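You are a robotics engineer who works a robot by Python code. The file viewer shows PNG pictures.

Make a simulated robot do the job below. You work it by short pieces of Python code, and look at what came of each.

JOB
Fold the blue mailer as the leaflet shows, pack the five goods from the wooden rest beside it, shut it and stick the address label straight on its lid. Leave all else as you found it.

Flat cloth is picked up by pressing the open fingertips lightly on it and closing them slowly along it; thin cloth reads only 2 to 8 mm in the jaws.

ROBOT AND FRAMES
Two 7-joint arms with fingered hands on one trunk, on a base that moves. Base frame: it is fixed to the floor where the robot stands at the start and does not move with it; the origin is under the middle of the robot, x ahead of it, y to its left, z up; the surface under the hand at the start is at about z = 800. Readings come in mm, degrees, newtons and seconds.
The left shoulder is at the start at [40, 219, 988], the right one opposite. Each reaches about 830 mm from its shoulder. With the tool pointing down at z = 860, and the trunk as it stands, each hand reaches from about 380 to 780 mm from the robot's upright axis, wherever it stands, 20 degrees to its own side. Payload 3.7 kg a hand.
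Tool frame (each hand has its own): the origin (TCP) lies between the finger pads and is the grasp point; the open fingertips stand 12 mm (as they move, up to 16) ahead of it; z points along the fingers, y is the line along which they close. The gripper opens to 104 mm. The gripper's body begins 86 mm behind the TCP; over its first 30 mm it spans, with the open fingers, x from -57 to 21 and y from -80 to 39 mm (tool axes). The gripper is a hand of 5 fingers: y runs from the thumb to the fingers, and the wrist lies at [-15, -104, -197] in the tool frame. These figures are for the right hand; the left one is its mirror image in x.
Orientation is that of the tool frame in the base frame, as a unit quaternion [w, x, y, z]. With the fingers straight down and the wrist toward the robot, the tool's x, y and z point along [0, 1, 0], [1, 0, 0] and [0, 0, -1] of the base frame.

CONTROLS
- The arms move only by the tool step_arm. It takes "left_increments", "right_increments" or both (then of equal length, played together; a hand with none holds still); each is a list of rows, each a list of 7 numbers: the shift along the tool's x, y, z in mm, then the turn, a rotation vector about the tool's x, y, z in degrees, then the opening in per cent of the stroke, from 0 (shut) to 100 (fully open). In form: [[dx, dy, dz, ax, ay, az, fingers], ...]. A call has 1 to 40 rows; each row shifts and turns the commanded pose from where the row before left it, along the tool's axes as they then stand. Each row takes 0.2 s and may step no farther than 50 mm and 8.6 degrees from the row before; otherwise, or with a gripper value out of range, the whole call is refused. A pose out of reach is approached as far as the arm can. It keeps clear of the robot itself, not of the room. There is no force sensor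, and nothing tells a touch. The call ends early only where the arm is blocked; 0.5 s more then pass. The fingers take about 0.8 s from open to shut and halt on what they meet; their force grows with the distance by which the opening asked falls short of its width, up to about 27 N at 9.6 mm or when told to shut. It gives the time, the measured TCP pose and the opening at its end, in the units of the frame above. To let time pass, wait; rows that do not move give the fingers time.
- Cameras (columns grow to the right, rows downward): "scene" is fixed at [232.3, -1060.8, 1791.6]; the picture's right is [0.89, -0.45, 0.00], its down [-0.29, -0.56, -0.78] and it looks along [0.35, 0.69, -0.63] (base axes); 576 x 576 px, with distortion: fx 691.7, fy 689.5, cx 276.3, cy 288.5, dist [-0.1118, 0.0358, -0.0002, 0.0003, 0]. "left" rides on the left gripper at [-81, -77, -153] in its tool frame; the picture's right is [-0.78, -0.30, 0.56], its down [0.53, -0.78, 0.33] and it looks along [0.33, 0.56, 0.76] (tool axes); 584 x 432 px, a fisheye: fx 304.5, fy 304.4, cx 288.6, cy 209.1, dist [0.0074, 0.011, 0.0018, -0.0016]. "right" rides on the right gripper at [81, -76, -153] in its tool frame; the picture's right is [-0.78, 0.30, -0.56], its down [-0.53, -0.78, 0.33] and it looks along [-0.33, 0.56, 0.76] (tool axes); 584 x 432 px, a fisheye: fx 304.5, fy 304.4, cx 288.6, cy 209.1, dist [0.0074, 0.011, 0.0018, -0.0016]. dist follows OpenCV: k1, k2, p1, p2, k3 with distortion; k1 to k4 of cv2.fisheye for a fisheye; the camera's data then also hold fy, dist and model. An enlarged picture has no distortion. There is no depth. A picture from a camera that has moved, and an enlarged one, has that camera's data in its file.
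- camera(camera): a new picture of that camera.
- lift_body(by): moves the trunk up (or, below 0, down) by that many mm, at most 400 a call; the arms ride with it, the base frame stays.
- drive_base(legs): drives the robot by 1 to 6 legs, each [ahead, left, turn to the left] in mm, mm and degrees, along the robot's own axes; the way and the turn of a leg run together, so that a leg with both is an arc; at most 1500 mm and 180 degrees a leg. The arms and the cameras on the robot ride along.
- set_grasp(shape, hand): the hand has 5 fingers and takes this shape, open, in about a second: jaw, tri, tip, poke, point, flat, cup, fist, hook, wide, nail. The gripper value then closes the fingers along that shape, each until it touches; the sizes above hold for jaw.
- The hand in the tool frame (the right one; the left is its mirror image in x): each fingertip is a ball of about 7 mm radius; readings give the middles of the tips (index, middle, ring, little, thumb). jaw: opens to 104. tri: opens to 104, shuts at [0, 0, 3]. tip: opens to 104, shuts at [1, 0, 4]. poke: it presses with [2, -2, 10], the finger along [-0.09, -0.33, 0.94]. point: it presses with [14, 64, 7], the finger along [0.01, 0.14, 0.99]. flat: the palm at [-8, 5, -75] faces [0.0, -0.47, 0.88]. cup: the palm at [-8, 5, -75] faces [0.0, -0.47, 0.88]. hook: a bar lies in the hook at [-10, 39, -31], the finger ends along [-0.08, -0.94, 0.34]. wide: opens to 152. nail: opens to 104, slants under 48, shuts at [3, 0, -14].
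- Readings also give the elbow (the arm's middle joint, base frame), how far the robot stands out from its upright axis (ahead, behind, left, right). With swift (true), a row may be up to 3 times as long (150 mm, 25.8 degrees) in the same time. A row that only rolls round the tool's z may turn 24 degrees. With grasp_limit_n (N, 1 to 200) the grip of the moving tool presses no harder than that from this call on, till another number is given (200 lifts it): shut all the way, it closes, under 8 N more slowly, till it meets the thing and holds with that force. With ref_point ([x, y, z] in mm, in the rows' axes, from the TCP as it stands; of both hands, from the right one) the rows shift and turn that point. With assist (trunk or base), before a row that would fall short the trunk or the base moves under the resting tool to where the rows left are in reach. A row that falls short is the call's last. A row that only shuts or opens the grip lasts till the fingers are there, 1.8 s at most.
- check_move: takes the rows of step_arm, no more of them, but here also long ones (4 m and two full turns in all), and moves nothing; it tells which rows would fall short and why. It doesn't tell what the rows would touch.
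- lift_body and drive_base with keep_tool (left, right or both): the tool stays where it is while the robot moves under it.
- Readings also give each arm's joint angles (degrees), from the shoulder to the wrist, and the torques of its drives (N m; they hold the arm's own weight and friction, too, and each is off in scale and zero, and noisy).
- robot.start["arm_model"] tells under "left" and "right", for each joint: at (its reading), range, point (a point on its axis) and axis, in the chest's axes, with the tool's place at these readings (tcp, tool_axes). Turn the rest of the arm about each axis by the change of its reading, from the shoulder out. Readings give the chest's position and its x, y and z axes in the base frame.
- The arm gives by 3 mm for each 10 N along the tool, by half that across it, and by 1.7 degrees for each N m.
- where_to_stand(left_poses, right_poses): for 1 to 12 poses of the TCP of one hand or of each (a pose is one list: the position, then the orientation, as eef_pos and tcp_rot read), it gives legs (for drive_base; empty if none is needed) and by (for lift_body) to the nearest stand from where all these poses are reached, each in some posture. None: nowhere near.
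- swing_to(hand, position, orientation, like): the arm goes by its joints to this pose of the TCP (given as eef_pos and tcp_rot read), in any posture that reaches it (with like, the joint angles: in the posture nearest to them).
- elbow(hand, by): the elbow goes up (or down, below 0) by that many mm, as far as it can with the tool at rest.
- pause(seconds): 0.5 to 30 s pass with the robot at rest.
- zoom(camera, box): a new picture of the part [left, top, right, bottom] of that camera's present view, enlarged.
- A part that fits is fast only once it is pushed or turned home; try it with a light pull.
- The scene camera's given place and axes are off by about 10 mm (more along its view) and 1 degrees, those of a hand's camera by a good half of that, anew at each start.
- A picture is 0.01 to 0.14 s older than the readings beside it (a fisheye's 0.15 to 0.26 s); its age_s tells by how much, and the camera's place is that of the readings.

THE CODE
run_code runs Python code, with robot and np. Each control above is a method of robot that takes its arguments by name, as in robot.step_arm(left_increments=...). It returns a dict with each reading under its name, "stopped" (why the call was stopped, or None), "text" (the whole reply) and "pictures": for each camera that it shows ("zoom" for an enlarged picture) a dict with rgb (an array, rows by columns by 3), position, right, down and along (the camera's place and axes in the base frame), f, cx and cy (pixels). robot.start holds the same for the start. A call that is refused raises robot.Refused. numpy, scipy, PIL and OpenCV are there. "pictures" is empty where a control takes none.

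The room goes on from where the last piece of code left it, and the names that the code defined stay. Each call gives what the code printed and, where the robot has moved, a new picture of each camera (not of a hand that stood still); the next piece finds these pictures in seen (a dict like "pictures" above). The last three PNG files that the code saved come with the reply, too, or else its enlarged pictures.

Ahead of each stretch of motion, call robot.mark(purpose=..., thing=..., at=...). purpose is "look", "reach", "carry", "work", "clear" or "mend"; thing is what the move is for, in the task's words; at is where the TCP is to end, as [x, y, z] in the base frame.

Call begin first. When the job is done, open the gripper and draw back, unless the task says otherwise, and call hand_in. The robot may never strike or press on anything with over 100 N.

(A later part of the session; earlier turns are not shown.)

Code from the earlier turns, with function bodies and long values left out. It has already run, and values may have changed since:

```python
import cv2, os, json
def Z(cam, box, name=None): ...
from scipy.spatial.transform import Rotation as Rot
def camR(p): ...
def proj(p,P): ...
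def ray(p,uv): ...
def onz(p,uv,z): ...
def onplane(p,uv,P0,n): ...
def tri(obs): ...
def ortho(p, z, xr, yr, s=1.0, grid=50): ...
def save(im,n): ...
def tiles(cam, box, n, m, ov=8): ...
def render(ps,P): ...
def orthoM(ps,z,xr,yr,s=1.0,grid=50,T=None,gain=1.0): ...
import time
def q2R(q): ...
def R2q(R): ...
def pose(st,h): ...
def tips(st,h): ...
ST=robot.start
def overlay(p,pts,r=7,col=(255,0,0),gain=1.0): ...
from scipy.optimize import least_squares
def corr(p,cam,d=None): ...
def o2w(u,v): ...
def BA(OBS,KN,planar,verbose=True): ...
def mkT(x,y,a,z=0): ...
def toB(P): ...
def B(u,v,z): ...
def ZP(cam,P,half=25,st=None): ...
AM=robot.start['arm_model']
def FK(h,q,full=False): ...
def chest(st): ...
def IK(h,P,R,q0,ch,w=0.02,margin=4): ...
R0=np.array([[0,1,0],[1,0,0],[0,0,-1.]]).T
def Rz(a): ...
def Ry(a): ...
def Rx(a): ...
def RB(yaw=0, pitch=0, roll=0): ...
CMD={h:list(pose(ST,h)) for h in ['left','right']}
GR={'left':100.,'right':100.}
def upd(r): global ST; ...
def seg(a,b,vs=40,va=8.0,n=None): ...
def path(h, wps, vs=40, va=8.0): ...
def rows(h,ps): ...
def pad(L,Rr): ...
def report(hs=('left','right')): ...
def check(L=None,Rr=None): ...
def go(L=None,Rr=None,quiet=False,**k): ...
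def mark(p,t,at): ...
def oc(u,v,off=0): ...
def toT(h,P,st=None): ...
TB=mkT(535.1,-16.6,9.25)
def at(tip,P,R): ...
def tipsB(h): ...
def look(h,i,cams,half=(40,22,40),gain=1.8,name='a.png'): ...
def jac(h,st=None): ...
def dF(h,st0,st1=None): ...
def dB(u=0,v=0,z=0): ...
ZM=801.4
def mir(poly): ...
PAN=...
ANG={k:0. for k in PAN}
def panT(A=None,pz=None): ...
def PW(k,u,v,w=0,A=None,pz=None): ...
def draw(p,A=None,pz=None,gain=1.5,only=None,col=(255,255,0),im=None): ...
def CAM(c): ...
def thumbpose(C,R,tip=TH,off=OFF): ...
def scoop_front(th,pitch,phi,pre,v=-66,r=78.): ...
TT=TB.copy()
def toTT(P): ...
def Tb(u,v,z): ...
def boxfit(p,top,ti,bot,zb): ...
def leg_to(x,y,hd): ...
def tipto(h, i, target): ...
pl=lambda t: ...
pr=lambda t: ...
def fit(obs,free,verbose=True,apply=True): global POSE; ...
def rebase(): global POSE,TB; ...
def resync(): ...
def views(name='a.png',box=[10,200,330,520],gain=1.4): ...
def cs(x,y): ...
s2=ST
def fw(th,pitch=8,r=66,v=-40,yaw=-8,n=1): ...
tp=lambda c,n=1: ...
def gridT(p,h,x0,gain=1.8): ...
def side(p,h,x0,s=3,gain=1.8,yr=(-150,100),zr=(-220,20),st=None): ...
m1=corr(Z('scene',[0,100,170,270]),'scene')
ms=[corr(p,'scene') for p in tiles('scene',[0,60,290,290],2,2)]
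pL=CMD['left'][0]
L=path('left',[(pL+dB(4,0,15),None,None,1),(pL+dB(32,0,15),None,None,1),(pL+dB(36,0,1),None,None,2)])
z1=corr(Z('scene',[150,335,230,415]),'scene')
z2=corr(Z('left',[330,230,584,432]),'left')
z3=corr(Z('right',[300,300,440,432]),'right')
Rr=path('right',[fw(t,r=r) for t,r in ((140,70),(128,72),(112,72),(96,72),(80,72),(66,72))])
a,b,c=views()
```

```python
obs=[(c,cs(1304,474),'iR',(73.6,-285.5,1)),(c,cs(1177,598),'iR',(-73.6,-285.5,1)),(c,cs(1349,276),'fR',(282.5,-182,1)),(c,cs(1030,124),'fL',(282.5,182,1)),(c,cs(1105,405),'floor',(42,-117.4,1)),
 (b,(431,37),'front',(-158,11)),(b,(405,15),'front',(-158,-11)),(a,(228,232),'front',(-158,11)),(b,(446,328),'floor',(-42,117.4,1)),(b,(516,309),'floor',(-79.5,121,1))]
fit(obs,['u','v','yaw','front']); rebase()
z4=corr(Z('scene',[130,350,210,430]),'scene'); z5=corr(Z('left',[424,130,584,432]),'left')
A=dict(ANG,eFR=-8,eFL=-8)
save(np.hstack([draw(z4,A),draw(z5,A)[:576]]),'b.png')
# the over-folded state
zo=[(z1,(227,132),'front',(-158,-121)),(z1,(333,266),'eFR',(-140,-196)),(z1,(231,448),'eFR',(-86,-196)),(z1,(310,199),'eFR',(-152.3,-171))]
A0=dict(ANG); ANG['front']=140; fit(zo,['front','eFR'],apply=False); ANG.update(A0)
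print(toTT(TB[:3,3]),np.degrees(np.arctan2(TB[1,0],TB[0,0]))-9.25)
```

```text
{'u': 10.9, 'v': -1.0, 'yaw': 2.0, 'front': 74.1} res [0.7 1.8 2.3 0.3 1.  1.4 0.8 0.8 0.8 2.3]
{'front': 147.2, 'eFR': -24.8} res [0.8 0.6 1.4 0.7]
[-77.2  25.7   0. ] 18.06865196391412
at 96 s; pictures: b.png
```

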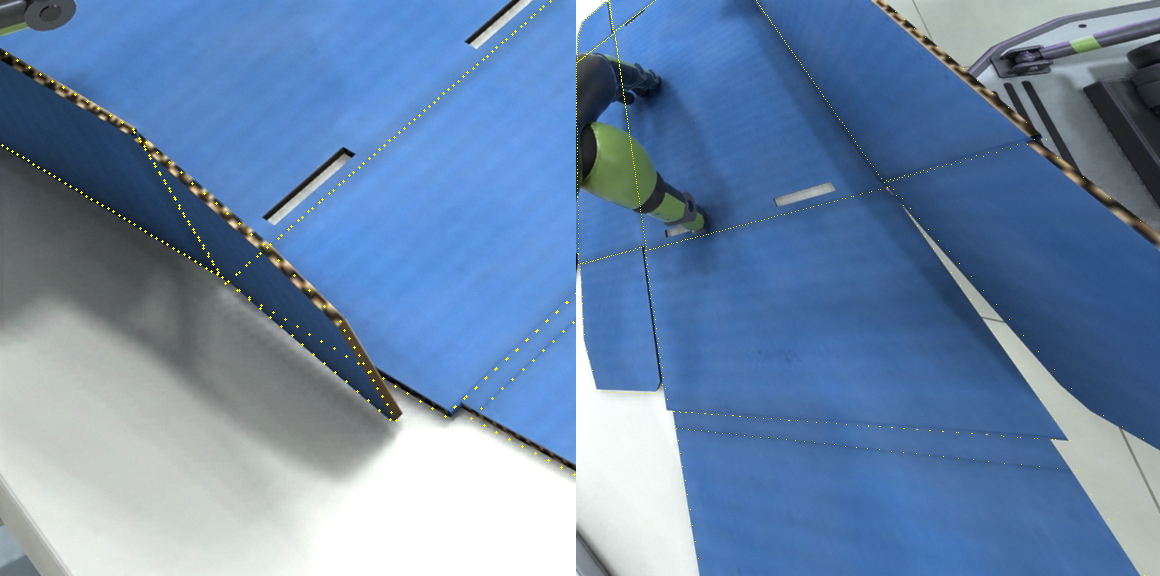

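```python
ANG.update(eFR=-8,eFL=-8)
from scipy.spatial import cKDTree
MCP=np.array([[9,27,-78],[-11,27,-86],[-28,25,-83],[-46,20,-78.]]); LEN=[(45.5,25,15.5),(48,28,17),(45,27,17),(36,20,15)]
def caps(a,b,ra,rb,name):
    a=np.array(a,float); b=np.array(b,float); n=max(2,int(np.linalg.norm(b-a)/(0.5*min(ra,rb)))+1)
    return [(a+(b-a)*t,ra+(rb-ra)*t,name) for t in np.linspace(0,1,n)]
def finger(i,tip,ratio=0.7):
    m=MCP[i]; l=LEN[i]; d=np.array(tip)-m; D=np.linalg.norm(d); best=None
    for b in np.radians(np.arange(0,112,1.)):
        an=np.array([0,b,b*(1+ratio)]); x=np.cumsum(np.array(l)*np.cos(an)); y=np.cumsum(np.array(l)*np.sin(an)); e=abs(np.hypot(x[-1],y[-1])-D)
        if best is None or e<best[0]: best=(e,x,y)
    _,x,y=best; a=np.arctan2(y[-1],x[-1]); X=x*np.cos(a)+y*np.sin(a); Y=-x*np.sin(a)+y*np.cos(a)
    e1=d/D; e2=np.cross([1,0,0],e1); e2/=np.linalg.norm(e2); s=D/X[-1]
    return [m]+[m+e1*X[k]*s+e2*Y[k] for k in range(3)]
def handspheres(tp,shape='jaw'):
    tp=np.array(tp,float); S=[]
    for i,nm in enumerate(['index','middle','ring','little']):
        J=finger(i,tp[i],1.2 if(shape=='nail' and i==0) else 0.7)
        S+=caps(J[0],J[1],9.5,8.5,nm+'1')+caps(J[1],J[2],8.5,8,nm+'2')+caps(J[2],J[3],8,7,nm+'3')[:-1]+[(J[3],7,nm+'T')]
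    t=tp[4]; cm=np.array([2,-28,-98.]); d=t-cm
    if shape=='nail' and t[2]<-8: ip=t+[0,-20,-6.5]; mc=np.array([1,min(-25,t[1]-10),-56])
    else:
        e=d/np.linalg.norm(d); bow=np.array([0,-1.,0]); bow-=e*(bow@e); bw=np.sqrt(max(0,107**2-d@d))*0.35+3
        ip=cm+d*0.79+bow*bw*0.7; mc=cm+d*0.44+bow*bw
    S+=caps(cm,(cm+mc)/2,15,19,'thumb0')+caps((cm+mc)/2,mc,19,11.5,'thumb0')+caps(mc,ip,10,8.7,'thumb1')+caps(ip,t,8.7,7.3,'thumb2')[:-1]+[(t,7.3,'thumbT')]
    for xm,xw in((8,-3),(-10,-12),(-28,-20),(-44,-28)): S+=caps([xm,19,-86],[(xm+xw)/2,-20,-110],15,17,'palm')+caps([(xm+xw)/2,-20,-110],[xw,-46,-124],17,19,'palm')
    S+=caps([-15,-70,-152],[-15,-104,-197],33,33,'wrist')+[(np.array([-15,-137,-241.]),47,'wrist6')]
    S+=[(np.array([85,-83,-163.]),22,'cam')]+caps([15,-85,-172],[80,-83,-165],8,8,'cam')
    return np.array([s[0] for s in S]),np.array([s[1] for s in S]),np.array([s[2] for s in S])
JAW0=np.array([[6,58,3.3],[-11,59,4],[-28,59,0],[-43,57,-19],[0,-59.5,2.3]]); JAW1=np.array([[6,7,4],[-11,7,4],[-27,8,0],[-42,10,-12],[0,-8,3.]])
def jawtips(g): return JAW1+(JAW0-JAW1)*g/100
def nailtips(g):
    c=[[-9.3,-4,-47],[-25,-7,-55],[-36,-8,-62]]; f=np.clip((g-46)/54,0,1)
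    return np.array([[2,7+0.505*g,-13.5+16*f]]+c+[[1,-8-0.515*g,-15+17.3*f]])
def Wsph(h,P,R,H):
    c,r,n=H; c=c*[-1,1,1] if h=='left' else c
    return c@R.T+P,r,n
def inpoly(Q,pts):
    import matplotlib.path as mp
    return mp.Path(Q).contains_points(pts)
def polydist(Q,xy):
    Q=np.array(Q,float); A=Q; Bq=np.roll(Q,-1,0); d=Bq-A
    t=np.clip(((xy[:,None]-A)*d).sum(-1)/(d*d).sum(-1),0,1); dist=np.linalg.norm(xy[:,None]-(A+t[...,None]*d),axis=-1).min(1)
    y=xy[:,None,1]; cond=(A[:,1]>y)!=(Bq[:,1]>y); xi=A[:,0]+(y-A[:,1])*d[:,0]/np.where(d[:,1]==0,1,d[:,1])
    ins=((cond&(xy[:,None,0]<xi)).sum(1)%2)==1
    return np.where(ins,0,dist)
OBST={'geometry':((-62,73),(317,372),812.5),'water':((98,235),(310,380),812.5),'erasers':((-153,-58),(-346,-277),810.5),'disp':((245,400),(238,358),865),'tray':((10,182),(438,546),830),'caps':((-155,-50),(445,545),855),
      'rails':((-130,130),(-680,-395),823),'leaflet':((198,395),(-670,-246),1100),'markers':((0,150),(600,1100),930),'table':((-197,440),(-700,1200),800.4),'wall':((425,600),(-900,1500),2000)}
def clear(W,A=None,pz=None,thr=12,skip=(),T=None):
    c,r,n=W; T=T or panT(A,pz); out=[]
    for k,(par,hp,ax,poly) in PAN.items():
        if k in skip: continue
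        X=(c-T[k][:3,3])@T[k][:3,:3]; d=np.hypot(polydist(poly,X[:,:2]),X[:,2])-1-r; i=d.argmin()
        if d[i]<thr: out.append((k,str(n[i]),round(float(d[i]),1)))
    X=(c-TT[:3,3])@TT[:3,:3]
    for k,(ur,vr,zt) in OBST.items():
        if k in skip: continue
        d=np.linalg.norm(np.maximum(0,np.stack([np.maximum(ur[0]-X[:,0],X[:,0]-ur[1]),np.maximum(vr[0]-X[:,1],X[:,1]-vr[1]),X[:,2]-zt],-1)),axis=1)-r; i=d.argmin()
        if d[i]<thr: out.append((k,str(n[i]),round(float(d[i]),1)))
    return out
def hh(W1,W2):
    d=np.linalg.norm(W1[0][:,None]-W2[0],axis=-1)-W1[1][:,None]-W2[1]; i,j=np.unravel_index(d.argmin(),d.shape); return round(float(d[i,j]),1),str(W1[2][i]),str(W2[2][j])
def armsph(h,q,ch):
    p,r,pts,axs=FK(h,q,True); cp,cR=ch; pts=pts@cR.T+cp
    S=caps(pts[3],pts[5],55,42,'forearm')+caps(pts[1],pts[3],60,60,'upper')
    return np.array([s[0] for s in S]),np.array([s[1] for s in S]),np.array([s[2] for s in S])
def cat(a,b): return tuple(np.concatenate([x,y]) for x,y in zip(a,b))
def nowH(h):
    t=np.array(ST[h+'_fingertips'])*([-1,1,1] if h=='left' else 1); return handspheres(t,ST[h+'_shape'])
def nowW(h): return Wsph(h,*pose(ST,h),nowH(h))
def drawW(p,Ws,im=None,gain=1.5):
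    if im is None: im=np.ascontiguousarray(np.clip(p['rgb']*gain,0,255).astype(np.uint8))
    for W in Ws:
        m=np.zeros(im.shape[:2],np.uint8)
        for c,r in zip(W[0],W[1]):
            uv=proj(p,c); dz=(c-p['position'])@np.array(p['along'])
            if np.isfinite(uv).all() and dz>20: cv2.circle(m,(int(uv[0]),int(uv[1])),int(p['f']*r/dz),255,-1)
        cs_,_=cv2.findContours(m,cv2.RETR_LIST,cv2.CHAIN_APPROX_NONE); cv2.drawContours(im,cs_,-1,(255,0,0),1)
    return im
z=corr(Z('scene',[0,190,230,420]),'scene'); z2=corr(Z('right',[100,0,300,180]),'right')
save(np.hstack([drawW(z,[nowW('left'),nowW('right')]),drawW(z2,[nowW('left')])[:576]]),'a.png')
print(clear(nowW('left')),clear(nowW('right')),hh(nowW('left'),nowW('right')))
```

```text
[('floor', 'middleT', 0.2), ('back', 'ringT', 10.2), ('oL', 'thumbT', 5.3), ('table', 'middleT', 2.2)] [('front', 'middle2', 3.5)] (88.3, 'index1', 'index1')
at 96 s; pictures: a.png
```

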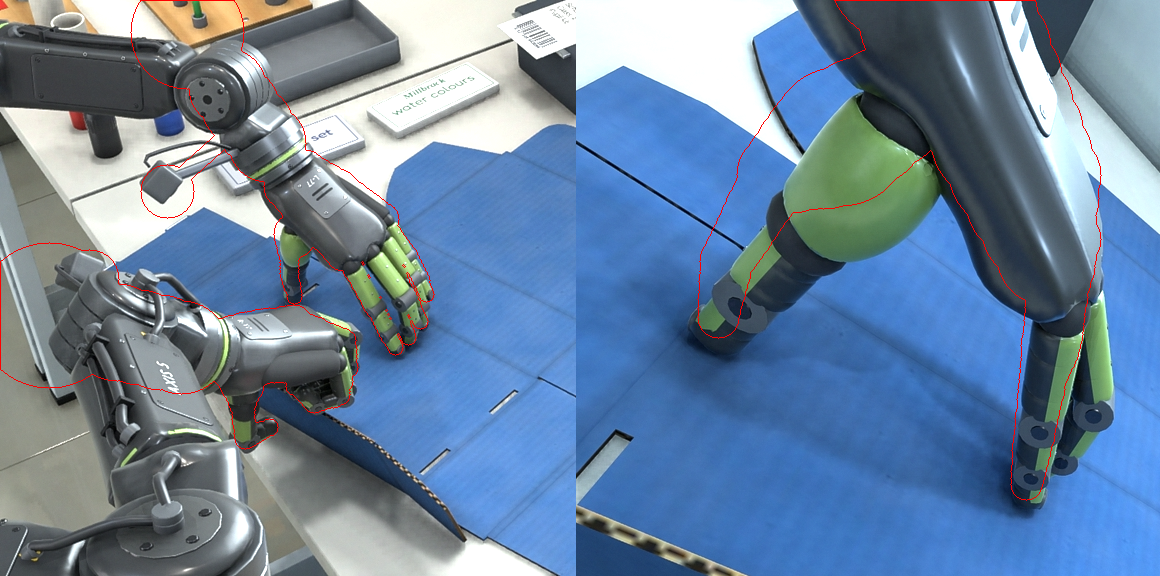

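```python
import inspect
_old=handspheres
def handspheres(tp,shape='jaw'):
    c,r,n=_old(tp,shape); c=c.copy(); r=r.copy()
    i=np.where(n=='wrist6')[0][0]; c[i]=[-15,-104,-197]; r[i]=45
    k=np.where(n=='cam')[0][0]; c[k]=[86,-86,-168]
    if shape=='jaw':
        m=np.array([s.startswith('thumb') and s!='thumbT' for s in n]); c[m,1]+=4
    return c,r,n
Rl=RB(-80,15)
L=path('left',[(CMD['left'][0]+dB(3,5,25),None,None,1),(B(105,230,900),Rl,100)])
check(L,None); mark('reach','blue mailer',L[-1][0]); go(L,None)
r=upd(robot.set_grasp(shape='flat',hand='left')); print(ST['left_fingertips'],ST['left_finger_gap'],tipsB('left'))
z=corr(Z('scene',[20,150,220,350]),'scene'); z2=CAM('left'); z3=corr(Z('right',[60,0,280,160]),'right')
save(np.hstack([drawW(z,[nowW('left')]),drawW(z3,[nowW('left')])[:576]]),'a.png')
```

```text
every row is in reach
left fingertips at the last pose, as now bent (base frame): [[472.0, 199.0, 913.0], [486.0, 210.0, 912.0], [500.0, 220.0, 916.0], [507.0, 235.0, 933.0], [407.0, 295.0, 883.0]]
left B [106.3 232.8 899.3] err [ 1.3  2.8 -0.7] rot [-0.2  0.4  0.2] gap 99.1 q [70, 53, -62, 73, 114, -61, -52]
[[-10.7, 92.7, -19.9], [11.5, 102.4, -16.6], [32.0, 94.6, -20.0], [52.7, 71.7, -30.8], [-47.7, 52.5, -43.8]] 0.2 [[112.5 148.7 943.2]
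 [136.2 142.6 942.3]
 [154.9 154.6 943.3]
 [170.8 182.8 947.5]
 [ 68.2 186.5 956. ]]
at 99 s; pictures: scene, left, a.png
```

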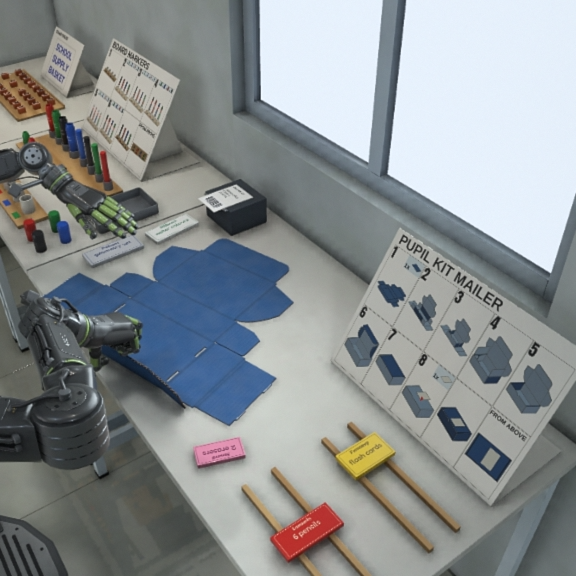

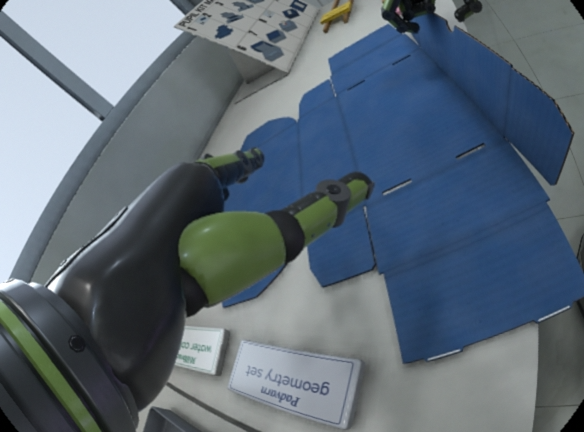

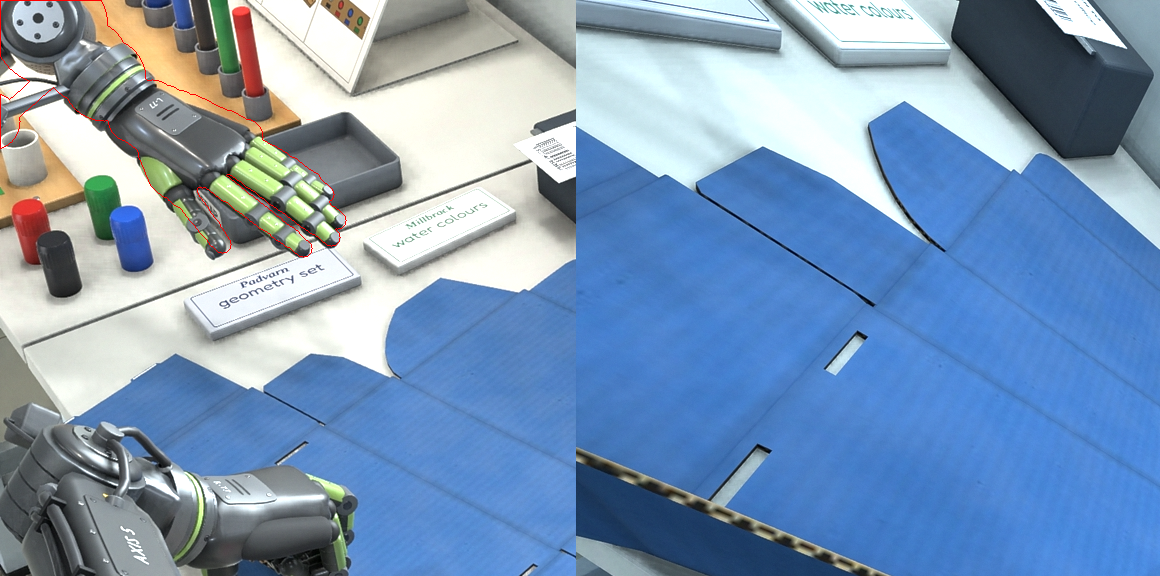

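```python
from scipy.optimize import minimize
FLAT=np.array(ST['left_fingertips'])*[-1,1,1]
POINT=np.array([[13.5,63,0],[-9.3,-4,-47],[-25,-7,-55],[-36,-8,-62],[5,-5,-28.]])
HS={'flat':handspheres(FLAT,'flat'),'point':handspheres(POINT,'point'),'jaw':handspheres(JAW0,'jaw')}
def stance(u,v,yaw=0,z=1089):  # chest pose for a robot standing at (u,v) of the box frame
    return (B(u,v,0)+[0,0,z],TB[:3,:3]@Rz(yaw))
def pen(W,T,marg=5,skip=(),side=None,free=()):
    c,r,n=W; tot=0; fr=np.isin(n,free)
    for k,(par,hp,ax,poly) in PAN.items():
        if k in skip: continue
        X=(c-T[k][:3,3])@T[k][:3,:3]; pd=polydist(poly,X[:,:2])
        if side and k in side:
            s=X[:,2]*side[k]; d=np.where(s>0,np.hypot(pd,s),np.where(pd>0,pd,s))-1-r
        else: d=np.hypot(pd,X[:,2])-1-r
        tot+=(np.maximum(0,np.where(fr,0,marg)-d)**2).sum()
    X=(c-TT[:3,3])@TT[:3,:3]
    for k,(ur,vr,zt) in OBST.items():
        if k in skip: continue
        g=np.stack([np.maximum(ur[0]-X[:,0],X[:,0]-ur[1]),np.maximum(vr[0]-X[:,1],X[:,1]-vr[1]),X[:,2]-zt],-1)
        d=np.linalg.norm(np.maximum(0,g),axis=1)+np.minimum(0,g.max(1))-r
        tot+=(np.maximum(0,marg+3-d)**2).sum()
    return tot
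def mirT(h,t): return np.array(t)*([-1,1,1] if h=='left' else 1)
def optq(h,H,tip,target,T,ch,q0,extra=None,wq=0.002,marg=5,**kw):
    cp,cR=ch; rg=np.array(AM[h]['range']); t=mirT(h,tip)
    def cost(q):
        p,R=FK(h,q); p=cp+cR@p; R=cR@R; P=target-R@t
        return ((p-P)**2).sum()*0.2+pen(Wsph(h,P,R,H),T,marg,**kw)+wq*((q-q0)**2).sum()+(extra(P,R,q) if extra else 0)
    s=minimize(cost,q0,method='L-BFGS-B',bounds=list(zip(rg[:,0]+8,rg[:,1]-8)),options={'maxiter':60,'eps':1e-2})
    p,R=FK(h,s.x); R=cR@R; return s.x,target-R@t,R,s.fun
def ypr(R):
    M=TB[:3,:3].T@R@R0.T; a=Rot.from_matrix(M).as_euler('ZXY',degrees=True); return np.round([a[0],-a[2],a[1]]).astype(int).tolist()
t0=time.time(); ch=stance(-440,30)
sd={k:-1 for k in('back','eBL','lid','fL')}
for nm,tip in(('point',POINT[0]),('flat',FLAT[0])):
    q,_=IK('left',B(150,180,860),RB(-85,40),ST['left_joint angles'],ch)
    for th in (40,60,80,100,120,135):
        A=dict(ANG,back=th,eBL=max(0,(80-th)/2)); T=panT(A); tg=PW('back',79.5+66,110,-8,A)
        q,P,R,c_=optq('left',HS[nm],tip,tg,T,ch,q,side=sd,free=('indexT','index3'),marg=3)
        print(nm,th,round(c_),ypr(R),np.round(q).astype(int).tolist(),clear(Wsph('left',P,R,HS[nm]),A,thr=2))
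print(time.time()-t0)
```

```text
point 40 196 [-46, -6, -64] [70, 15, -66, 10, 132, -100, -35] [('back', 'index2', -1.0), ('eBL', 'index3', -0.9), ('fL', 'index1', 0.0), ('table', 'little1', 2.0)]
point 60 1 [-14, -43, -61] [76, 13, -71, 10, 127, -105, -19] [('back', 'indexT', 0.0)]
point 80 0 [-29, -34, -60] [76, 15, -72, 16, 128, -107, -23] [('back', 'indexT', -0.0)]
point 100 0 [-42, -26, -60] [75, 19, -73, 25, 129, -107, -26] [('back', 'indexT', 0.0)]
point 120 0 [-50, -23, -60] [73, 21, -74, 31, 130, -107, -28] [('back', 'indexT', 0.0)]
point 135 0 [-53, -23, -61] [72, 22, -75, 34, 131, -107, -29] [('back', 'indexT', 0.0)]
flat 40 119 [-97, 31, 12] [68, 15, -54, 10, 124, -92, -121] [('back', 'index3', -1.6), ('eBL', 'index3', -1.5), ('fL', 'middle1', 1.4)]
flat 60 14 [-101, 34, 37] [68, 15, -48, 10, 125, -93, -145] [('back', 'index3', -0.0), ('eBL', 'index3', 0.0)]
flat 80 0 [-126, 17, 47] [72, 16, -53, 17, 120, -96, -154] [('back', 'indexT', 0.0), ('eBL', 'index3', 1.9)]
flat 100 0 [-134, 15, 47] [73, 15, -54, 20, 119, -99, -155] [('back', 'indexT', -0.0)]
flat 120 0 [-143, 12, 46] [73, 15, -56, 23, 118, -103, -156] [('back', 'indexT', -0.0)]
flat 135 0 [-149, 10, 44] [73, 14, -58, 24, 116, -105, -157] [('back', 'indexT', -0.0)]
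95.47918939590454
at 99 s; pictures: none, as the robot has not moved
```

```python
def pen(W,T,marg=5,skip=(),side=None,free=()):
    c,r,n=W; tot=0; mg=np.where(np.isin(n,free),0,marg) if free else np.full(len(r),marg)
    for k,(par,hp,ax,poly) in PAN.items():
        if k in skip: continue
        X=(c-T[k][:3,3])@T[k][:3,:3]; lo,hi=BBX[k]
        m=(X[:,0]>lo[0]-r-marg-1)&(X[:,0]<hi[0]+r+marg+1)&(X[:,1]>lo[1]-r-marg-1)&(X[:,1]<hi[1]+r+marg+1)
        if not(side and k in side): m&=np.abs(X[:,2])<r+marg+1
        else: m&=X[:,2]*side[k]<r+marg+1
        if not m.any(): continue
        X=X[m]; pd=polydist(poly,X[:,:2])
        if side and k in side:
            s=X[:,2]*side[k]; d=np.where(s>0,np.hypot(pd,s),np.where(pd>0,pd,s))-1-r[m]
        else: d=np.hypot(pd,X[:,2])-1-r[m]
        tot+=(np.maximum(0,mg[m]-d)**2).sum()
    X=(c-TT[:3,3])@TT[:3,:3]
    g=np.stack([np.maximum(OB[:,0,None]-X[:,0],X[:,0]-OB[:,1,None]),np.maximum(OB[:,2,None]-X[:,1],X[:,1]-OB[:,3,None]),X[:,2]-OB[:,4,None]],-1)
    d=np.linalg.norm(np.maximum(0,g),axis=-1)+np.minimum(0,g.max(-1))-r
    return tot+(np.maximum(0,mg+3-d)**2).sum()
BBX={k:(np.min(v[3],0),np.max(v[3],0)) for k,v in PAN.items()}
OB=np.array([[*a,*b,z] for a,b,z in OBST.values()],float)
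def wristP(h,P,R): return P+R@mirT(h,[-15,-104,-197])
def optR(h,H,tip,target,T,Rinit,extra=None,marg=5,wr=0.003,**kw):
    t=mirT(h,tip)
    def cost(x):
        R=Rot.from_rotvec(np.radians(x)).as_matrix()@Rinit; P=target-R@t
        return pen(Wsph(h,P,R,H),T,marg,**kw)+wr*(x@x)+(extra(P,R) if extra else 0)
    s=minimize(cost,np.zeros(3),method='Nelder-Mead',options={'initial_simplex':np.r_[np.zeros((1,3)),np.eye(3)*12],'xatol':0.5,'fatol':0.05,'maxfev':250})
    R=Rot.from_rotvec(np.radians(s.x)).as_matrix()@Rinit; return target-R@t,R,s.fun
ch=stance(-430,120,-12); t0=time.time()
near=lambda P,R: 0.03*toB(wristP('left',P,R))[0]
for nm,tip,R,sdd in(('point',POINT[0],RB(-90,55,0),sd),('jaw',JAW0[0],RB(-90,30,0)@Rz(90),None),('jaw',JAW0[0],RB(-90,30,0)@Rz(-90),None)):
    q=np.array(ST['left_joint angles'])
    for th in (100,80,60,45,35,100,120,135):
        if th==100 and 'R100' in dir() and R100[0]==(nm,id(sdd)): R=R100[1]
        A=dict(ANG,back=th,eBL=max(0,(80-th)/2.5)); T=panT(A); tg=PW('back',79.5+66,110,-8,A)
        P,R,c_=optR('left',HS[nm],tip,tg,T,R,side=sdd,free=('indexT','index3','middleT'),marg=3,extra=near)
        if th==100: R100=((nm,id(sdd)),R)
        q,e=IK('left',P,R,q,ch)
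        print(nm,th,round(c_),ypr(R),'finger',np.round(R[:,2]@TB[:3,:3],2).tolist(),'wrist',toB(wristP('left',P,R)).round(),round(e),np.round(q).astype(int).tolist(),clear(Wsph('left',P,R,HS[nm]),A,thr=1))
    del R100
print(time.time()-t0)
```

```text
point 100 5 [-95, 43, -8] finger [-0.16, -0.67, -0.72] wrist [130. 363. 893.] 0 [43, 43, -48, 72, 139, -67, -82] [('back', 'indexT', 0.0)]
point 80 6 [-100, 43, -15] finger [-0.3, -0.64, -0.71] wrist [178. 357. 887.] 0 [52, 35, -51, 53, 139, -80, -81] [('back', 'indexT', -0.0)]
point 60 8 [-107, 41, -25] finger [-0.5, -0.53, -0.69] wrist [233. 342. 879.] 4 [67, 16, -56, 8, 133, -104, -87] [('back', 'indexT', -0.0)]
point 45 10 [-120, 37, -32] finger [-0.67, -0.31, -0.67] wrist [305. 301. 875.] 53 [71, 14, -60, 8, 127, -107, -85] [('back', 'indexT', 0.0)]
point 35 44 [-138, 31, -31] finger [-0.68, -0.01, -0.74] wrist [365. 223. 890.] 99 [76, 9, -70, 8, 119, -111, -97] [('back', 'indexT', -0.0), ('lid', 'index3', 0.6), ('fL', 'index2', 0.6)]
point 100 4 [-93, 39, -9] finger [-0.16, -0.62, -0.76] wrist [126. 361. 909.] 0 [46, 46, -52, 75, 139, -63, -78] [('back', 'indexT', 0.0)]
point 120 3 [-90, 27, 0] finger [0.01, -0.45, -0.89] wrist [ 81. 348. 964.] 0 [49, 55, -57, 94, 124, -51, -67] [('back', 'indexT', 0.0)]
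point 135 1 [-68, 23, 7] finger [0.25, -0.31, -0.91] wrist [-35. 328. 974.] 0 [30, 62, -43, 122, 71, -35, -15] [('back', 'indexT', -0.0)]
jaw 100 6 [-174, -11, 30] finger [0.25, -0.47, -0.85] wrist [ 184.  220. 1075.] 0 [77, 29, -67, 63, 111, -94, -134] [('back', 'indexT', 0.0)]
jaw 80 9 [-162, 11, 28] finger [-0.04, -0.49, -0.87] wrist [ 268.  225. 1022.] 11 [85, 7, -107, 9, 151, -111, -155] [('back', 'indexT', -0.0)]
jaw 60 16 [-171, 21, -6] finger [-0.37, 0.04, -0.93] wrist [345. 111. 981.] 88 [89, 0, -134, 14, 160, -111, -141] [('back', 'indexT', 0.0)]
jaw 45 20 [-136, 19, -49] finger [-0.72, 0.29, -0.63] wrist [370. 176. 918.] 108 [84, 7, -123, 12, 160, -111, -87] [('back', 'indexT', 0.0)]
jaw 35 277 [-128, 16, -53] finger [-0.77, 0.26, -0.58] wrist [371. 195. 906.] 108 [82, 8, -120, 10, 160, -111, -80] [('back', 'indexT', -0.0), ('lid', 'index2', 0.1), ('fL', 'index2', 0.2), ('table', 'littleT', -0.8)]
jaw 100 6 [-173, -12, 30] finger [0.26, -0.46, -0.85] wrist [ 181.  219. 1077.] 0 [95, 31, -102, 64, 137, -80, -142] [('back', 'indexT', -0.0)]
jaw 120 3 [-175, -29, 30] finger [0.53, -0.39, -0.76] wrist [  86.  222. 1093.] 0 [102, 42, -106, 94, 120, -58, -122] [('back', 'indexT', 0.0)]
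jaw 135 1 [-176, -45, 28] finger [0.73, -0.28, -0.62] wrist [   4.  211. 1089.] 0 [106, 46, -110, 113, 92, -49, -94] [('back', 'indexT', -0.0)]
jaw 100 363 [147, -85, -60] finger [0.87, -0.48, -0.04] wrist [-170.   73.  937.] 0 [-6, -19, -33, 119, 118, 63, -32] [('back', 'index3', -7.5), ('eBL', 'index3', -0.1), ('lid', 'index3', -0.6)]
jaw 80 338 [132, -67, -43] finger [0.82, -0.49, -0.29] wrist [-109.   82. 1017.] 0 [15, -19, -27, 118, 139, 94, -40] [('back', 'index3', -7.5), ('eBL', 'index3', -0.5), ('lid', 'index3', -0.3)]
jaw 60 340 [125, -53, -27] finger [0.68, -0.5, -0.54] wrist [ -23.   85. 1069.] 8 [31, -19, -16, 106, 153, 111, -41] [('back', 'index3', -7.5), ('eBL', 'index3', -0.6), ('lid', 'index3', -0.3)]
jaw 45 342 [124, -45, -13] finger [0.53, -0.5, -0.69] wrist [  51.   88. 1087.] 36 [39, -19, -8, 93, 160, 111, -41] [('back', 'index3', -7.5), ('eBL', 'index3', -0.7), ('lid', 'index3', -0.2)]
jaw 35 343 [122, -39, -5] finger [0.39, -0.5, -0.77] wrist [ 100.   87. 1087.] 50 [46, -19, -2, 78, 160, 111, -42] [('back', 'index3', -7.5), ('eBL', 'index3', -0.6), ('lid', 'index3', -0.2)]
jaw 100 335 [148, -86, -60] finger [0.88, -0.48, -0.03] wrist [-170.   72.  938.] 0 [12, 1, -49, 119, 128, 87, -16] [('back', 'index3', -7.5), ('eBL', 'index3', -0.1), ('lid', 'index3', -0.6)]
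jaw 120 1014 [164, -110, -13] finger [0.88, -0.34, 0.33] wrist [-191.  140.  940.] 0 [-3, 2, -38, 132, 140, 66, 17] [('front', 'palm', -1.4), ('back', 'index3', -7.2), ('eBL', 'index3', -1.7), ('lid', 'thumb2', -8.0), ('fL', 'index2', -0.5)]
jaw 135 2060 [-159, -110, -29] finger [0.94, 0.18, 0.3] wrist [-167.  -33.  918.] 0 [10, -19, -47, 97, 99, 95, 33] [('front', 'palm', -2.3), ('back', 'index3', -8.3), ('lid', 'thumb0', -13.5), ('fL', 'index2', -0.1)]
8.45245909690857
at 99 s; pictures: none, as the robot has not moved
```

```python
near=lambda P,R: 0.06*toB(wristP('left',P,R))[0]
R=RB(-95,28,10); FL=[]
for th,eb in ((28,18),(40,18),(55,18),(70,15),(85,10),(100,4),(112,0),(124,0),(135,0)):
    A=dict(ANG,back=th,eBL=eb); T=panT(A); tg=PW('back',79.5+68,110,-8,A)
    P,R,c_=optR('left',HS['flat'],FLAT[0],tg,T,R,side=sd,free=('indexT','index3','index2','middleT','middle3'),marg=2,extra=near)
    FL.append((th,P,R)); print(th,round(c_),ypr(R),'wrist',toB(wristP('left',P,R)).round(),clear(Wsph('left',P,R,HS['flat']),A,thr=2))
for stn in [(-430,120,-12),(-440,180,-20),(-420,60,0),(-400,230,-25)]:
    ch=stance(*stn); q=np.array(ST['left_joint angles']); print(stn,toTT(ch[0]))
    for th,P,R in FL:
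        q,e=IK('left',P,R,q,ch); 
        if th in(28,70,100,135): print('  ',th,round(e),np.round(q).astype(int).tolist())
```

```text
28 18 [-114, 30, 3] wrist [271. 337. 881.] [('back', 'index3', -0.5), ('eBL', 'index3', -0.5), ('fL', 'middle1', 2.0)]
40 14 [-103, 34, 9] wrist [214. 361. 880.] [('back', 'index3', -0.3), ('eBL', 'index3', -0.3)]
55 11 [-99, 35, 23] wrist [178. 367. 894.] [('back', 'index3', -0.2), ('eBL', 'index3', -0.2)]
70 10 [-99, 35, 41] wrist [147. 370. 905.] [('back', 'index3', -0.2), ('eBL', 'index3', -0.1)]
85 8 [-106, 26, 61] wrist [116. 369. 926.] [('back', 'index3', -0.2), ('eBL', 'index3', -0.1)]
100 6 [-153, -23, 72] wrist [ 76. 357. 967.] [('back', 'index3', -0.2), ('eBL', 'index3', -0.1), ('lid', 'middle2', 2.0), ('fL', 'middle2', 2.0)]
112 3 [175, -59, 59] wrist [  30.  324. 1022.] [('back', 'indexT', -0.0), ('eBL', 'index3', 0.4), ('lid', 'middleT', 1.5)]
124 -1 [163, -77, 51] wrist [ -29.  303. 1028.] [('back', 'indexT', -0.0), ('eBL', 'index3', 0.5), ('lid', 'middleT', 1.6), ('fL', 'index2', 1.4)]
135 -5 [169, -86, 37] wrist [-101.  245. 1038.] [('back', 'indexT', 0.0), ('eBL', 'index3', 1.3), ('lid', 'index3', 1.3), ('fL', 'index2', 0.7)]
(-430, 120, -12) [-523.2    6.4 1089. ]
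   28 27 [69, 16, -57, 8, 122, -96, -118]
   70 0 [43, 40, -40, 68, 128, -63, -126]
   100 0 [36, 50, -35, 95, 114, -47, -143]
   135 0 [36, 45, -41, 137, 30, -72, -95]
(-440, 180, -20) [-551.3   60.3 1089. ]
   28 16 [68, 19, -56, 8, 124, -94, -116]
   70 0 [39, 45, -38, 74, 128, -54, -123]
   100 0 [33, 54, -36, 100, 110, -38, -136]
   135 0 [38, 42, -44, 136, 23, -79, -89]
(-420, 60, 0) [-495.1  -47.6 1089. ]
   28 51 [71, 9, -60, 8, 121, -95, -120]
   70 0 [53, 27, -43, 51, 125, -75, -131]
   100 0 [44, 38, -38, 84, 114, -60, -149]
   135 0 [38, 42, -42, 132, 40, -66, -108]
(-400, 230, -25) [-528.8  120.3 1089. ]
   28 0 [56, 32, -54, 40, 128, -82, -102]
   70 0 [30, 51, -38, 90, 126, -41, -117]
   100 0 [30, 60, -38, 112, 95, -27, -119]
   135 3 [42, 36, -53, 140, 14, -91, -80]
at 99 s; pictures: none, as the robot has not moved
```

```python
tg=B(-420,180,0); leg=leg_to(tg[0],tg[1],7.0); print(leg,toTT(tg))
mark('reach','blue mailer',pose(ST,'right')[0])
r=upd(robot.drive_base(legs=[leg],keep_tool='right')); print(r['stopped'],r['robot x, y, heading'],r['stands out']); resync(); report()
print(tipsB('right')[[0,4]],tipsB('left'))
a,b,c=views()
```

```text
[109.0671727183899, 34.47063471204295, 0.0] [-532.3   66.5    0. ]
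None [-4.2, -33.2, 7.1] [674.0, 385.0, 535.0, 491.0]
left B [220.4 228.3 899.1] err [0. 0. 0.] rot [0. 0. 0.] gap 0.2 q [70, 53, -62, 72, 114, -61, -52]
right B [-96.7 -40.7 854.5] err [0. 0. 0.] rot [0. 0. 0.] gap 46.1 q [89, 43, -104, 142, 32, -84, 96]
[[ -70.1  -44.6  873.1]
 [-129.7  -33.4  863.7]] [[225.3 143.5 942.6]
 [249.5 135.5 946.3]
 [267.1 147.6 948.1]
 [285.4 176.8 950.3]
 [189.5 179.7 959.2]]
at 102 s; pictures: scene, left, a.png
```

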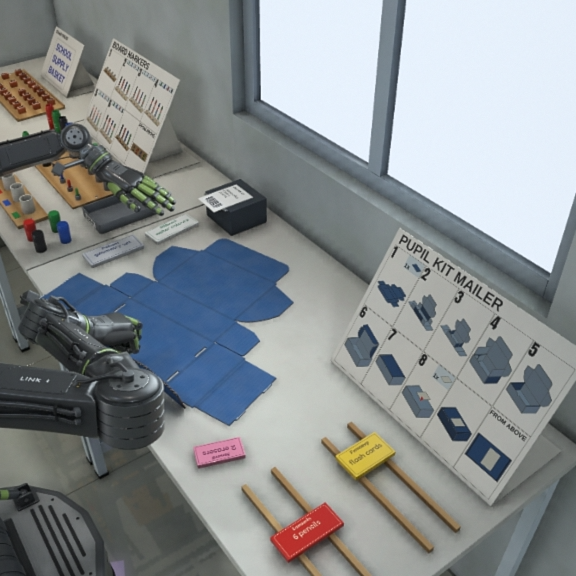

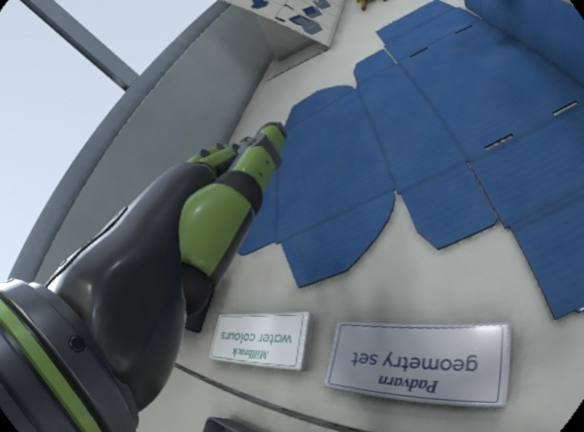

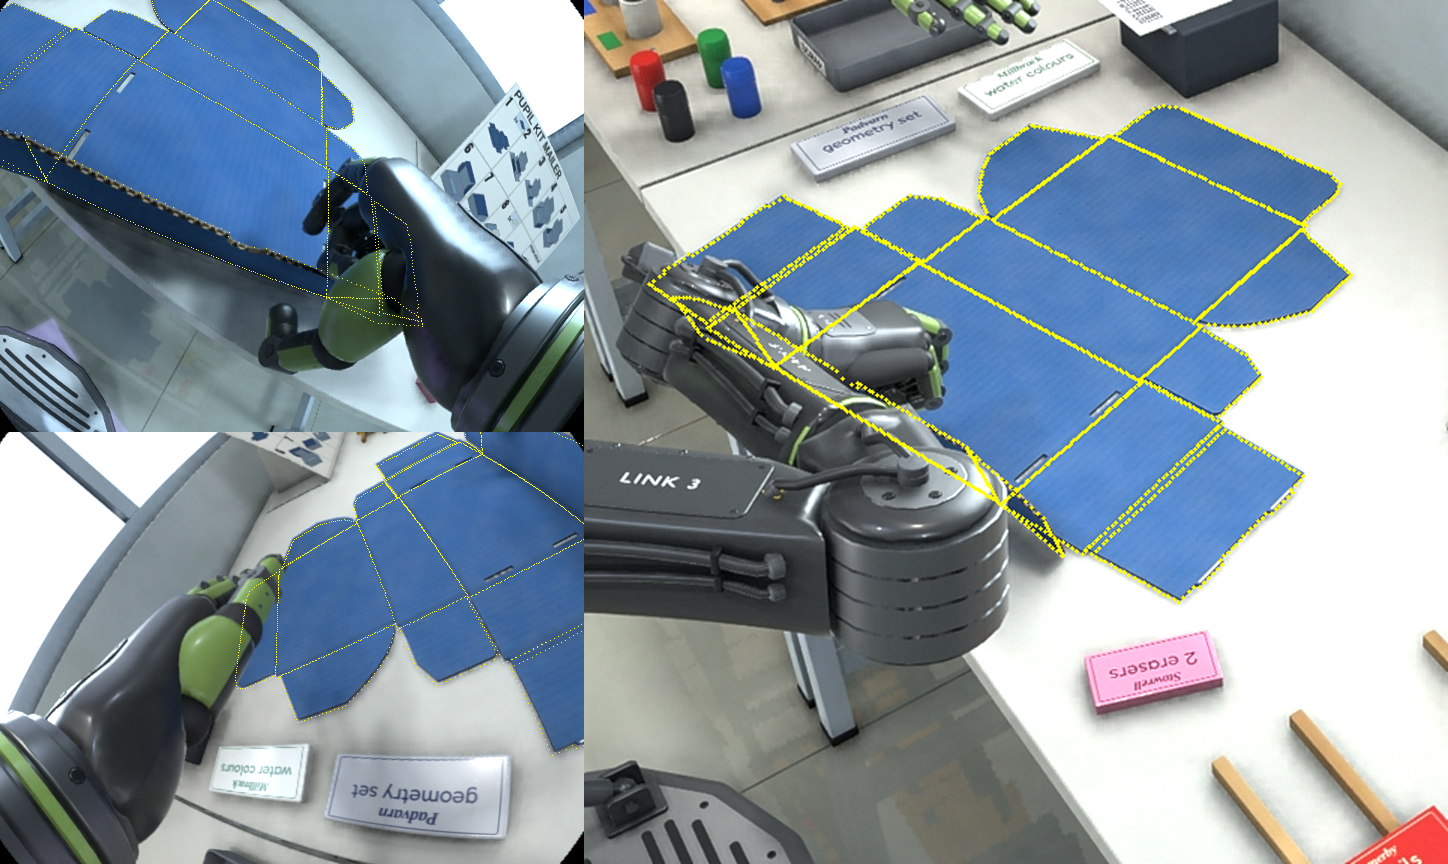

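```python
print(ST['left_fingertips']); FLAT=np.array(ST['left_fingertips'])*[-1,1,1]; HS['flat']=handspheres(FLAT,'flat')
NP=np.array([2,0,-14.])
Rq=RB(0,6); pw=PW('front',-79.5-67,-38)
print(toB(pw))
R1=path('right',[(at(NP,pw,Rq),Rq,30,2),(None,None,0,1)])
up=[(at(NP,pw+dB(du,0,dz),RB(0,p)),RB(0,p),0,n) for du,dz,p,n in ((6,35,4,2),(28,90,-2,2),(62,140,-8,2),(100,185,-14,2))]
sv=list(CMD['right']),GR['right']
check(None,path('right',[(at(NP,pw,Rq),Rq,30,2),(None,None,0,1)]+up))
for k,th in enumerate((30,)):
    Rl=RB(-95,33,0); P=at(mirT('left',FLAT[0]),B(150,108,832),Rl); print(IK('left',P,Rl,ST['left_joint angles'],chest(ST)),clear(Wsph('left',P,Rl,HS['flat']),skip=PAN,thr=25))
    P=at(mirT('left',FLAT[0]),B(150,215,832),Rl); print(IK('left',P,Rl,ST['left_joint angles'],chest(ST)),clear(Wsph('left',P,Rl,HS['flat']),thr=25))
```

```text
[[-10.7, 92.7, -19.9], [11.7, 105.5, -20.4], [31.1, 97.5, -24.6], [54.3, 73.6, -33.5], [-39.6, 56.4, -46.7]]
[-97.8 -38.  865.8]
every row is in reach
right fingertips at the last pose, as now bent (base frame): [[501.0, -25.0, 1044.0], [483.0, -45.0, 1084.0], [490.0, -60.0, 1094.0], [496.0, -70.0, 1100.0], [447.0, -52.0, 1059.0]]
(array([ 46.6,  40.9, -49.7,  59.2, 131. , -64.1, -90.6]), 0.011970789386786494) [('geometry', 'thumb0', 3.9), ('tray', 'wrist6', 0.1), ('caps', 'wrist6', 7.2), ('table', 'thumb0', 10.7)]
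(array([ 43.3,  50.1, -46.9,  55.2, 137.1, -74.6, -98.1]), 0.013225083991555595) [('geometry', 'thumb0', 4.2), ('tray', 'palm', -1.9), ('caps', 'wrist6', -21.5), ('table', 'thumb0', 10.7)]
at 102 s; pictures: scene
```

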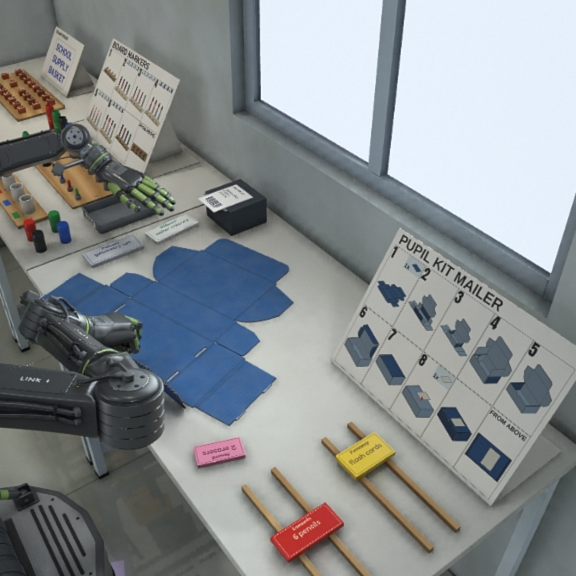

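```python
mark('reach','blue mailer',R1[-1][0]); go(None,R1); print(ST['right_fingertips'])
Rr=path('right',up); mark('work','blue mailer',Rr[-1][0]); go(None,Rr)
a,b,c=views(box=[10,150,330,470])
```

```text
right B [-93.3 -39.  853.3] err [3.  1.  1.4] rot [-0.1 -0.2  0.1] gap 0.0 q [90, 48, -104, 141, 36, -72, 84]
[[3.9, 4.2, -13.3], [-9.3, -2.5, -53.1], [-24.1, -6.4, -60.2], [-36.7, -7.5, -65.7], [3.4, -10.5, -16.1]]
right B [  -1.3  -40.1 1035.9] err [-0.1 -0.1 -1.4] rot [-0.1 -0.1 -0. ] gap 0.0 q [112, 30, -89, 98, 93, -84, 49]
at 107 s; pictures: scene, right, a.png
```

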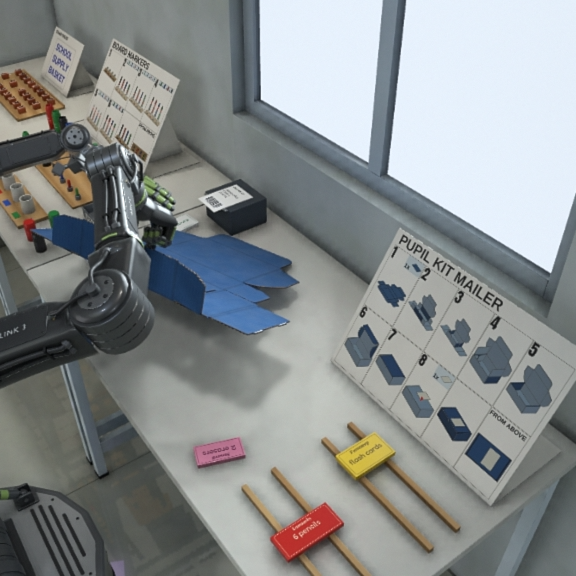

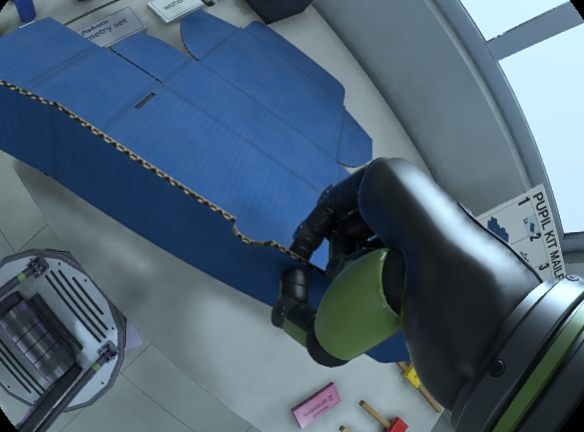

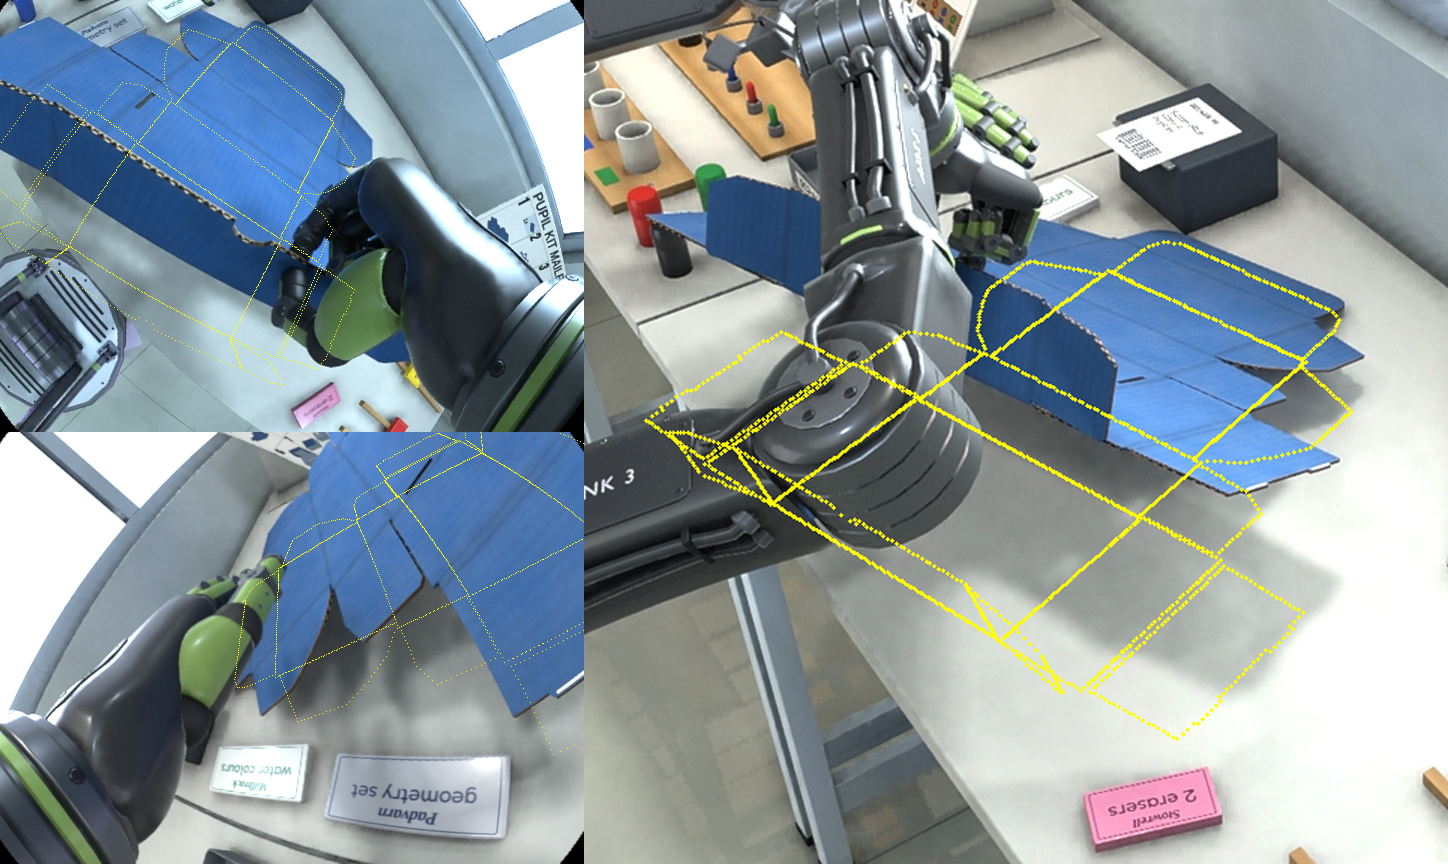

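```python
PN=('u','v','yaw','z','pitch','roll')
POSE=[0.]*6
def panT(A=None,pz=None):
    A=A or ANG; pz=list(POSE if pz is None else pz); pz+= [0.]*(6-len(pz)); T={}
    for k,(par,hp,ax,poly) in PAN.items():
        if par is None:
            M=mkT(pz[0],pz[1],pz[2],ZM+pz[3]); M[:3,:3]=M[:3,:3]@Ry(pz[4])@Rx(pz[5]); T[k]=TB@M
        else:
            R=Rot.from_rotvec(np.array([ax[0],ax[1],0.])*np.radians(A[k])).as_matrix(); p=np.array([hp[0],hp[1],0.])
            M=np.eye(4); M[:3,:3]=R; M[:3,3]=p-R@p; T[k]=T[par]@M
    return T
def fit(obs,free,verbose=True,apply=True):
    global POSE
    names=list(free)
    def un(x):
        A=dict(ANG); pz=list(POSE)
        for n,val in zip(names,x):
            if n in PN: pz[PN.index(n)]=val
            elif n in('tL','tR'): A['s'+n[1]]=A['i'+n[1]]=val/2
            else: A[n]=val
        return A,pz
    x0=np.array([POSE[PN.index(n)] if n in PN else (ANG['s'+n[1]]+ANG['i'+n[1]] if n in('tL','tR') else ANG[n]) for n in names],float)
    def f(x):
        A,pz=un(x); T=panT(A,pz); r=[]
        for p,uv,k,pt in obs:
            W=T[k][:3,:3]@np.array([pt[0],pt[1],pt[2] if len(pt)>2 else 0.])+T[k][:3,3]
            d=ray(p,uv)[0]; w=W-p['position']; r+=list(w-d*(w@d))
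        return np.r_[r,0.01*(x-x0)]
    s=least_squares(f,x0,loss='soft_l1'); A,pz=un(s.x)
    if verbose: print(dict(zip(names,np.round(s.x,1).tolist())),'res',np.linalg.norm(s.fun[:3*len(obs)].reshape(-1,3),axis=1))
    if apply: ANG.update(A); POSE=pz
    return A,pz
def rebase():
    global TB,POSE
    TB=TB@mkT(*POSE[:3]); POSE=[0.,0.,0.]+list(POSE[3:])
POSE=[30,0,0,140,25,0]; ANG.update(back=5,lid=5)
bb=lambda x,y:(x,y-432)
obs=[(c,cs(1339,461),'iR',(73.6,-285.5)),(c,cs(1232,494),'iR',(-73.6,-285.5)),(c,cs(1364,355),'fR',(282.5,-182)),(c,cs(646,215),'iL',(-73.6,285.5)),
 (a,(144,101),'floor',(42,117.4)),(a,(234,219),'front',(-158,11)),(a,(275,243),'front',(-158,-11)),(a,(190,54),'lid',(158,116)),(a,(206,11),'fL',(282.5,182)),
 (b,bb(515,716),'iL',(73.6,285.5)),(b,bb(260,714),'fL',(282.5,182)),(b,bb(330,587),'lid',(158,116)),(b,bb(392,521),'floor',(80,121)),(b,bb(360,640),'eBL',(140,196))]
fit(obs,['u','v','yaw','z','pitch','roll','back','lid','front','oL','oR'])
a,b,c=views(box=[10,150,330,470])
for k,pt in(('back',(145,110)),('eBL',(140,196)),('eBL',(86,196)),('fL',(226,182)),('fL',(282,182)),('iL',(73,285)),('tuck',(386,0)),('floor',(-80,0))): print(k,pt,toB(PW(k,*pt)))
```

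```text
{'u': 46.3, 'v': -1.6, 'yaw': 0.9, 'z': 148.6, 'pitch': 27.6, 'roll': -0.7, 'back': 7.2, 'lid': -1.4, 'front': 80.5, 'oL': 0.2, 'oR': 0.3} res [ 0.9  2.5  2.1  0.1  0.9  1.5  1.1 10.  12.   0.5  2.1  2.4  1.1  1.6]
back (145, 110) [175.7 110.6 889.1]
eBL (140, 196) [169.1 196.5 890. ]
eBL (86, 196) [118.5 195.6 908.8]
fL (226, 182) [249.4 183.9 858.5]
fL (282, 182) [301.4 184.9 837.7]
iL (73, 285) [105.  284.4 913.7]
tuck (386, 0) [401.9   4.6 801. ]
floor (-80, 0) [-24.6  -2.8 987.1]
at 107 s; pictures: a.png
```

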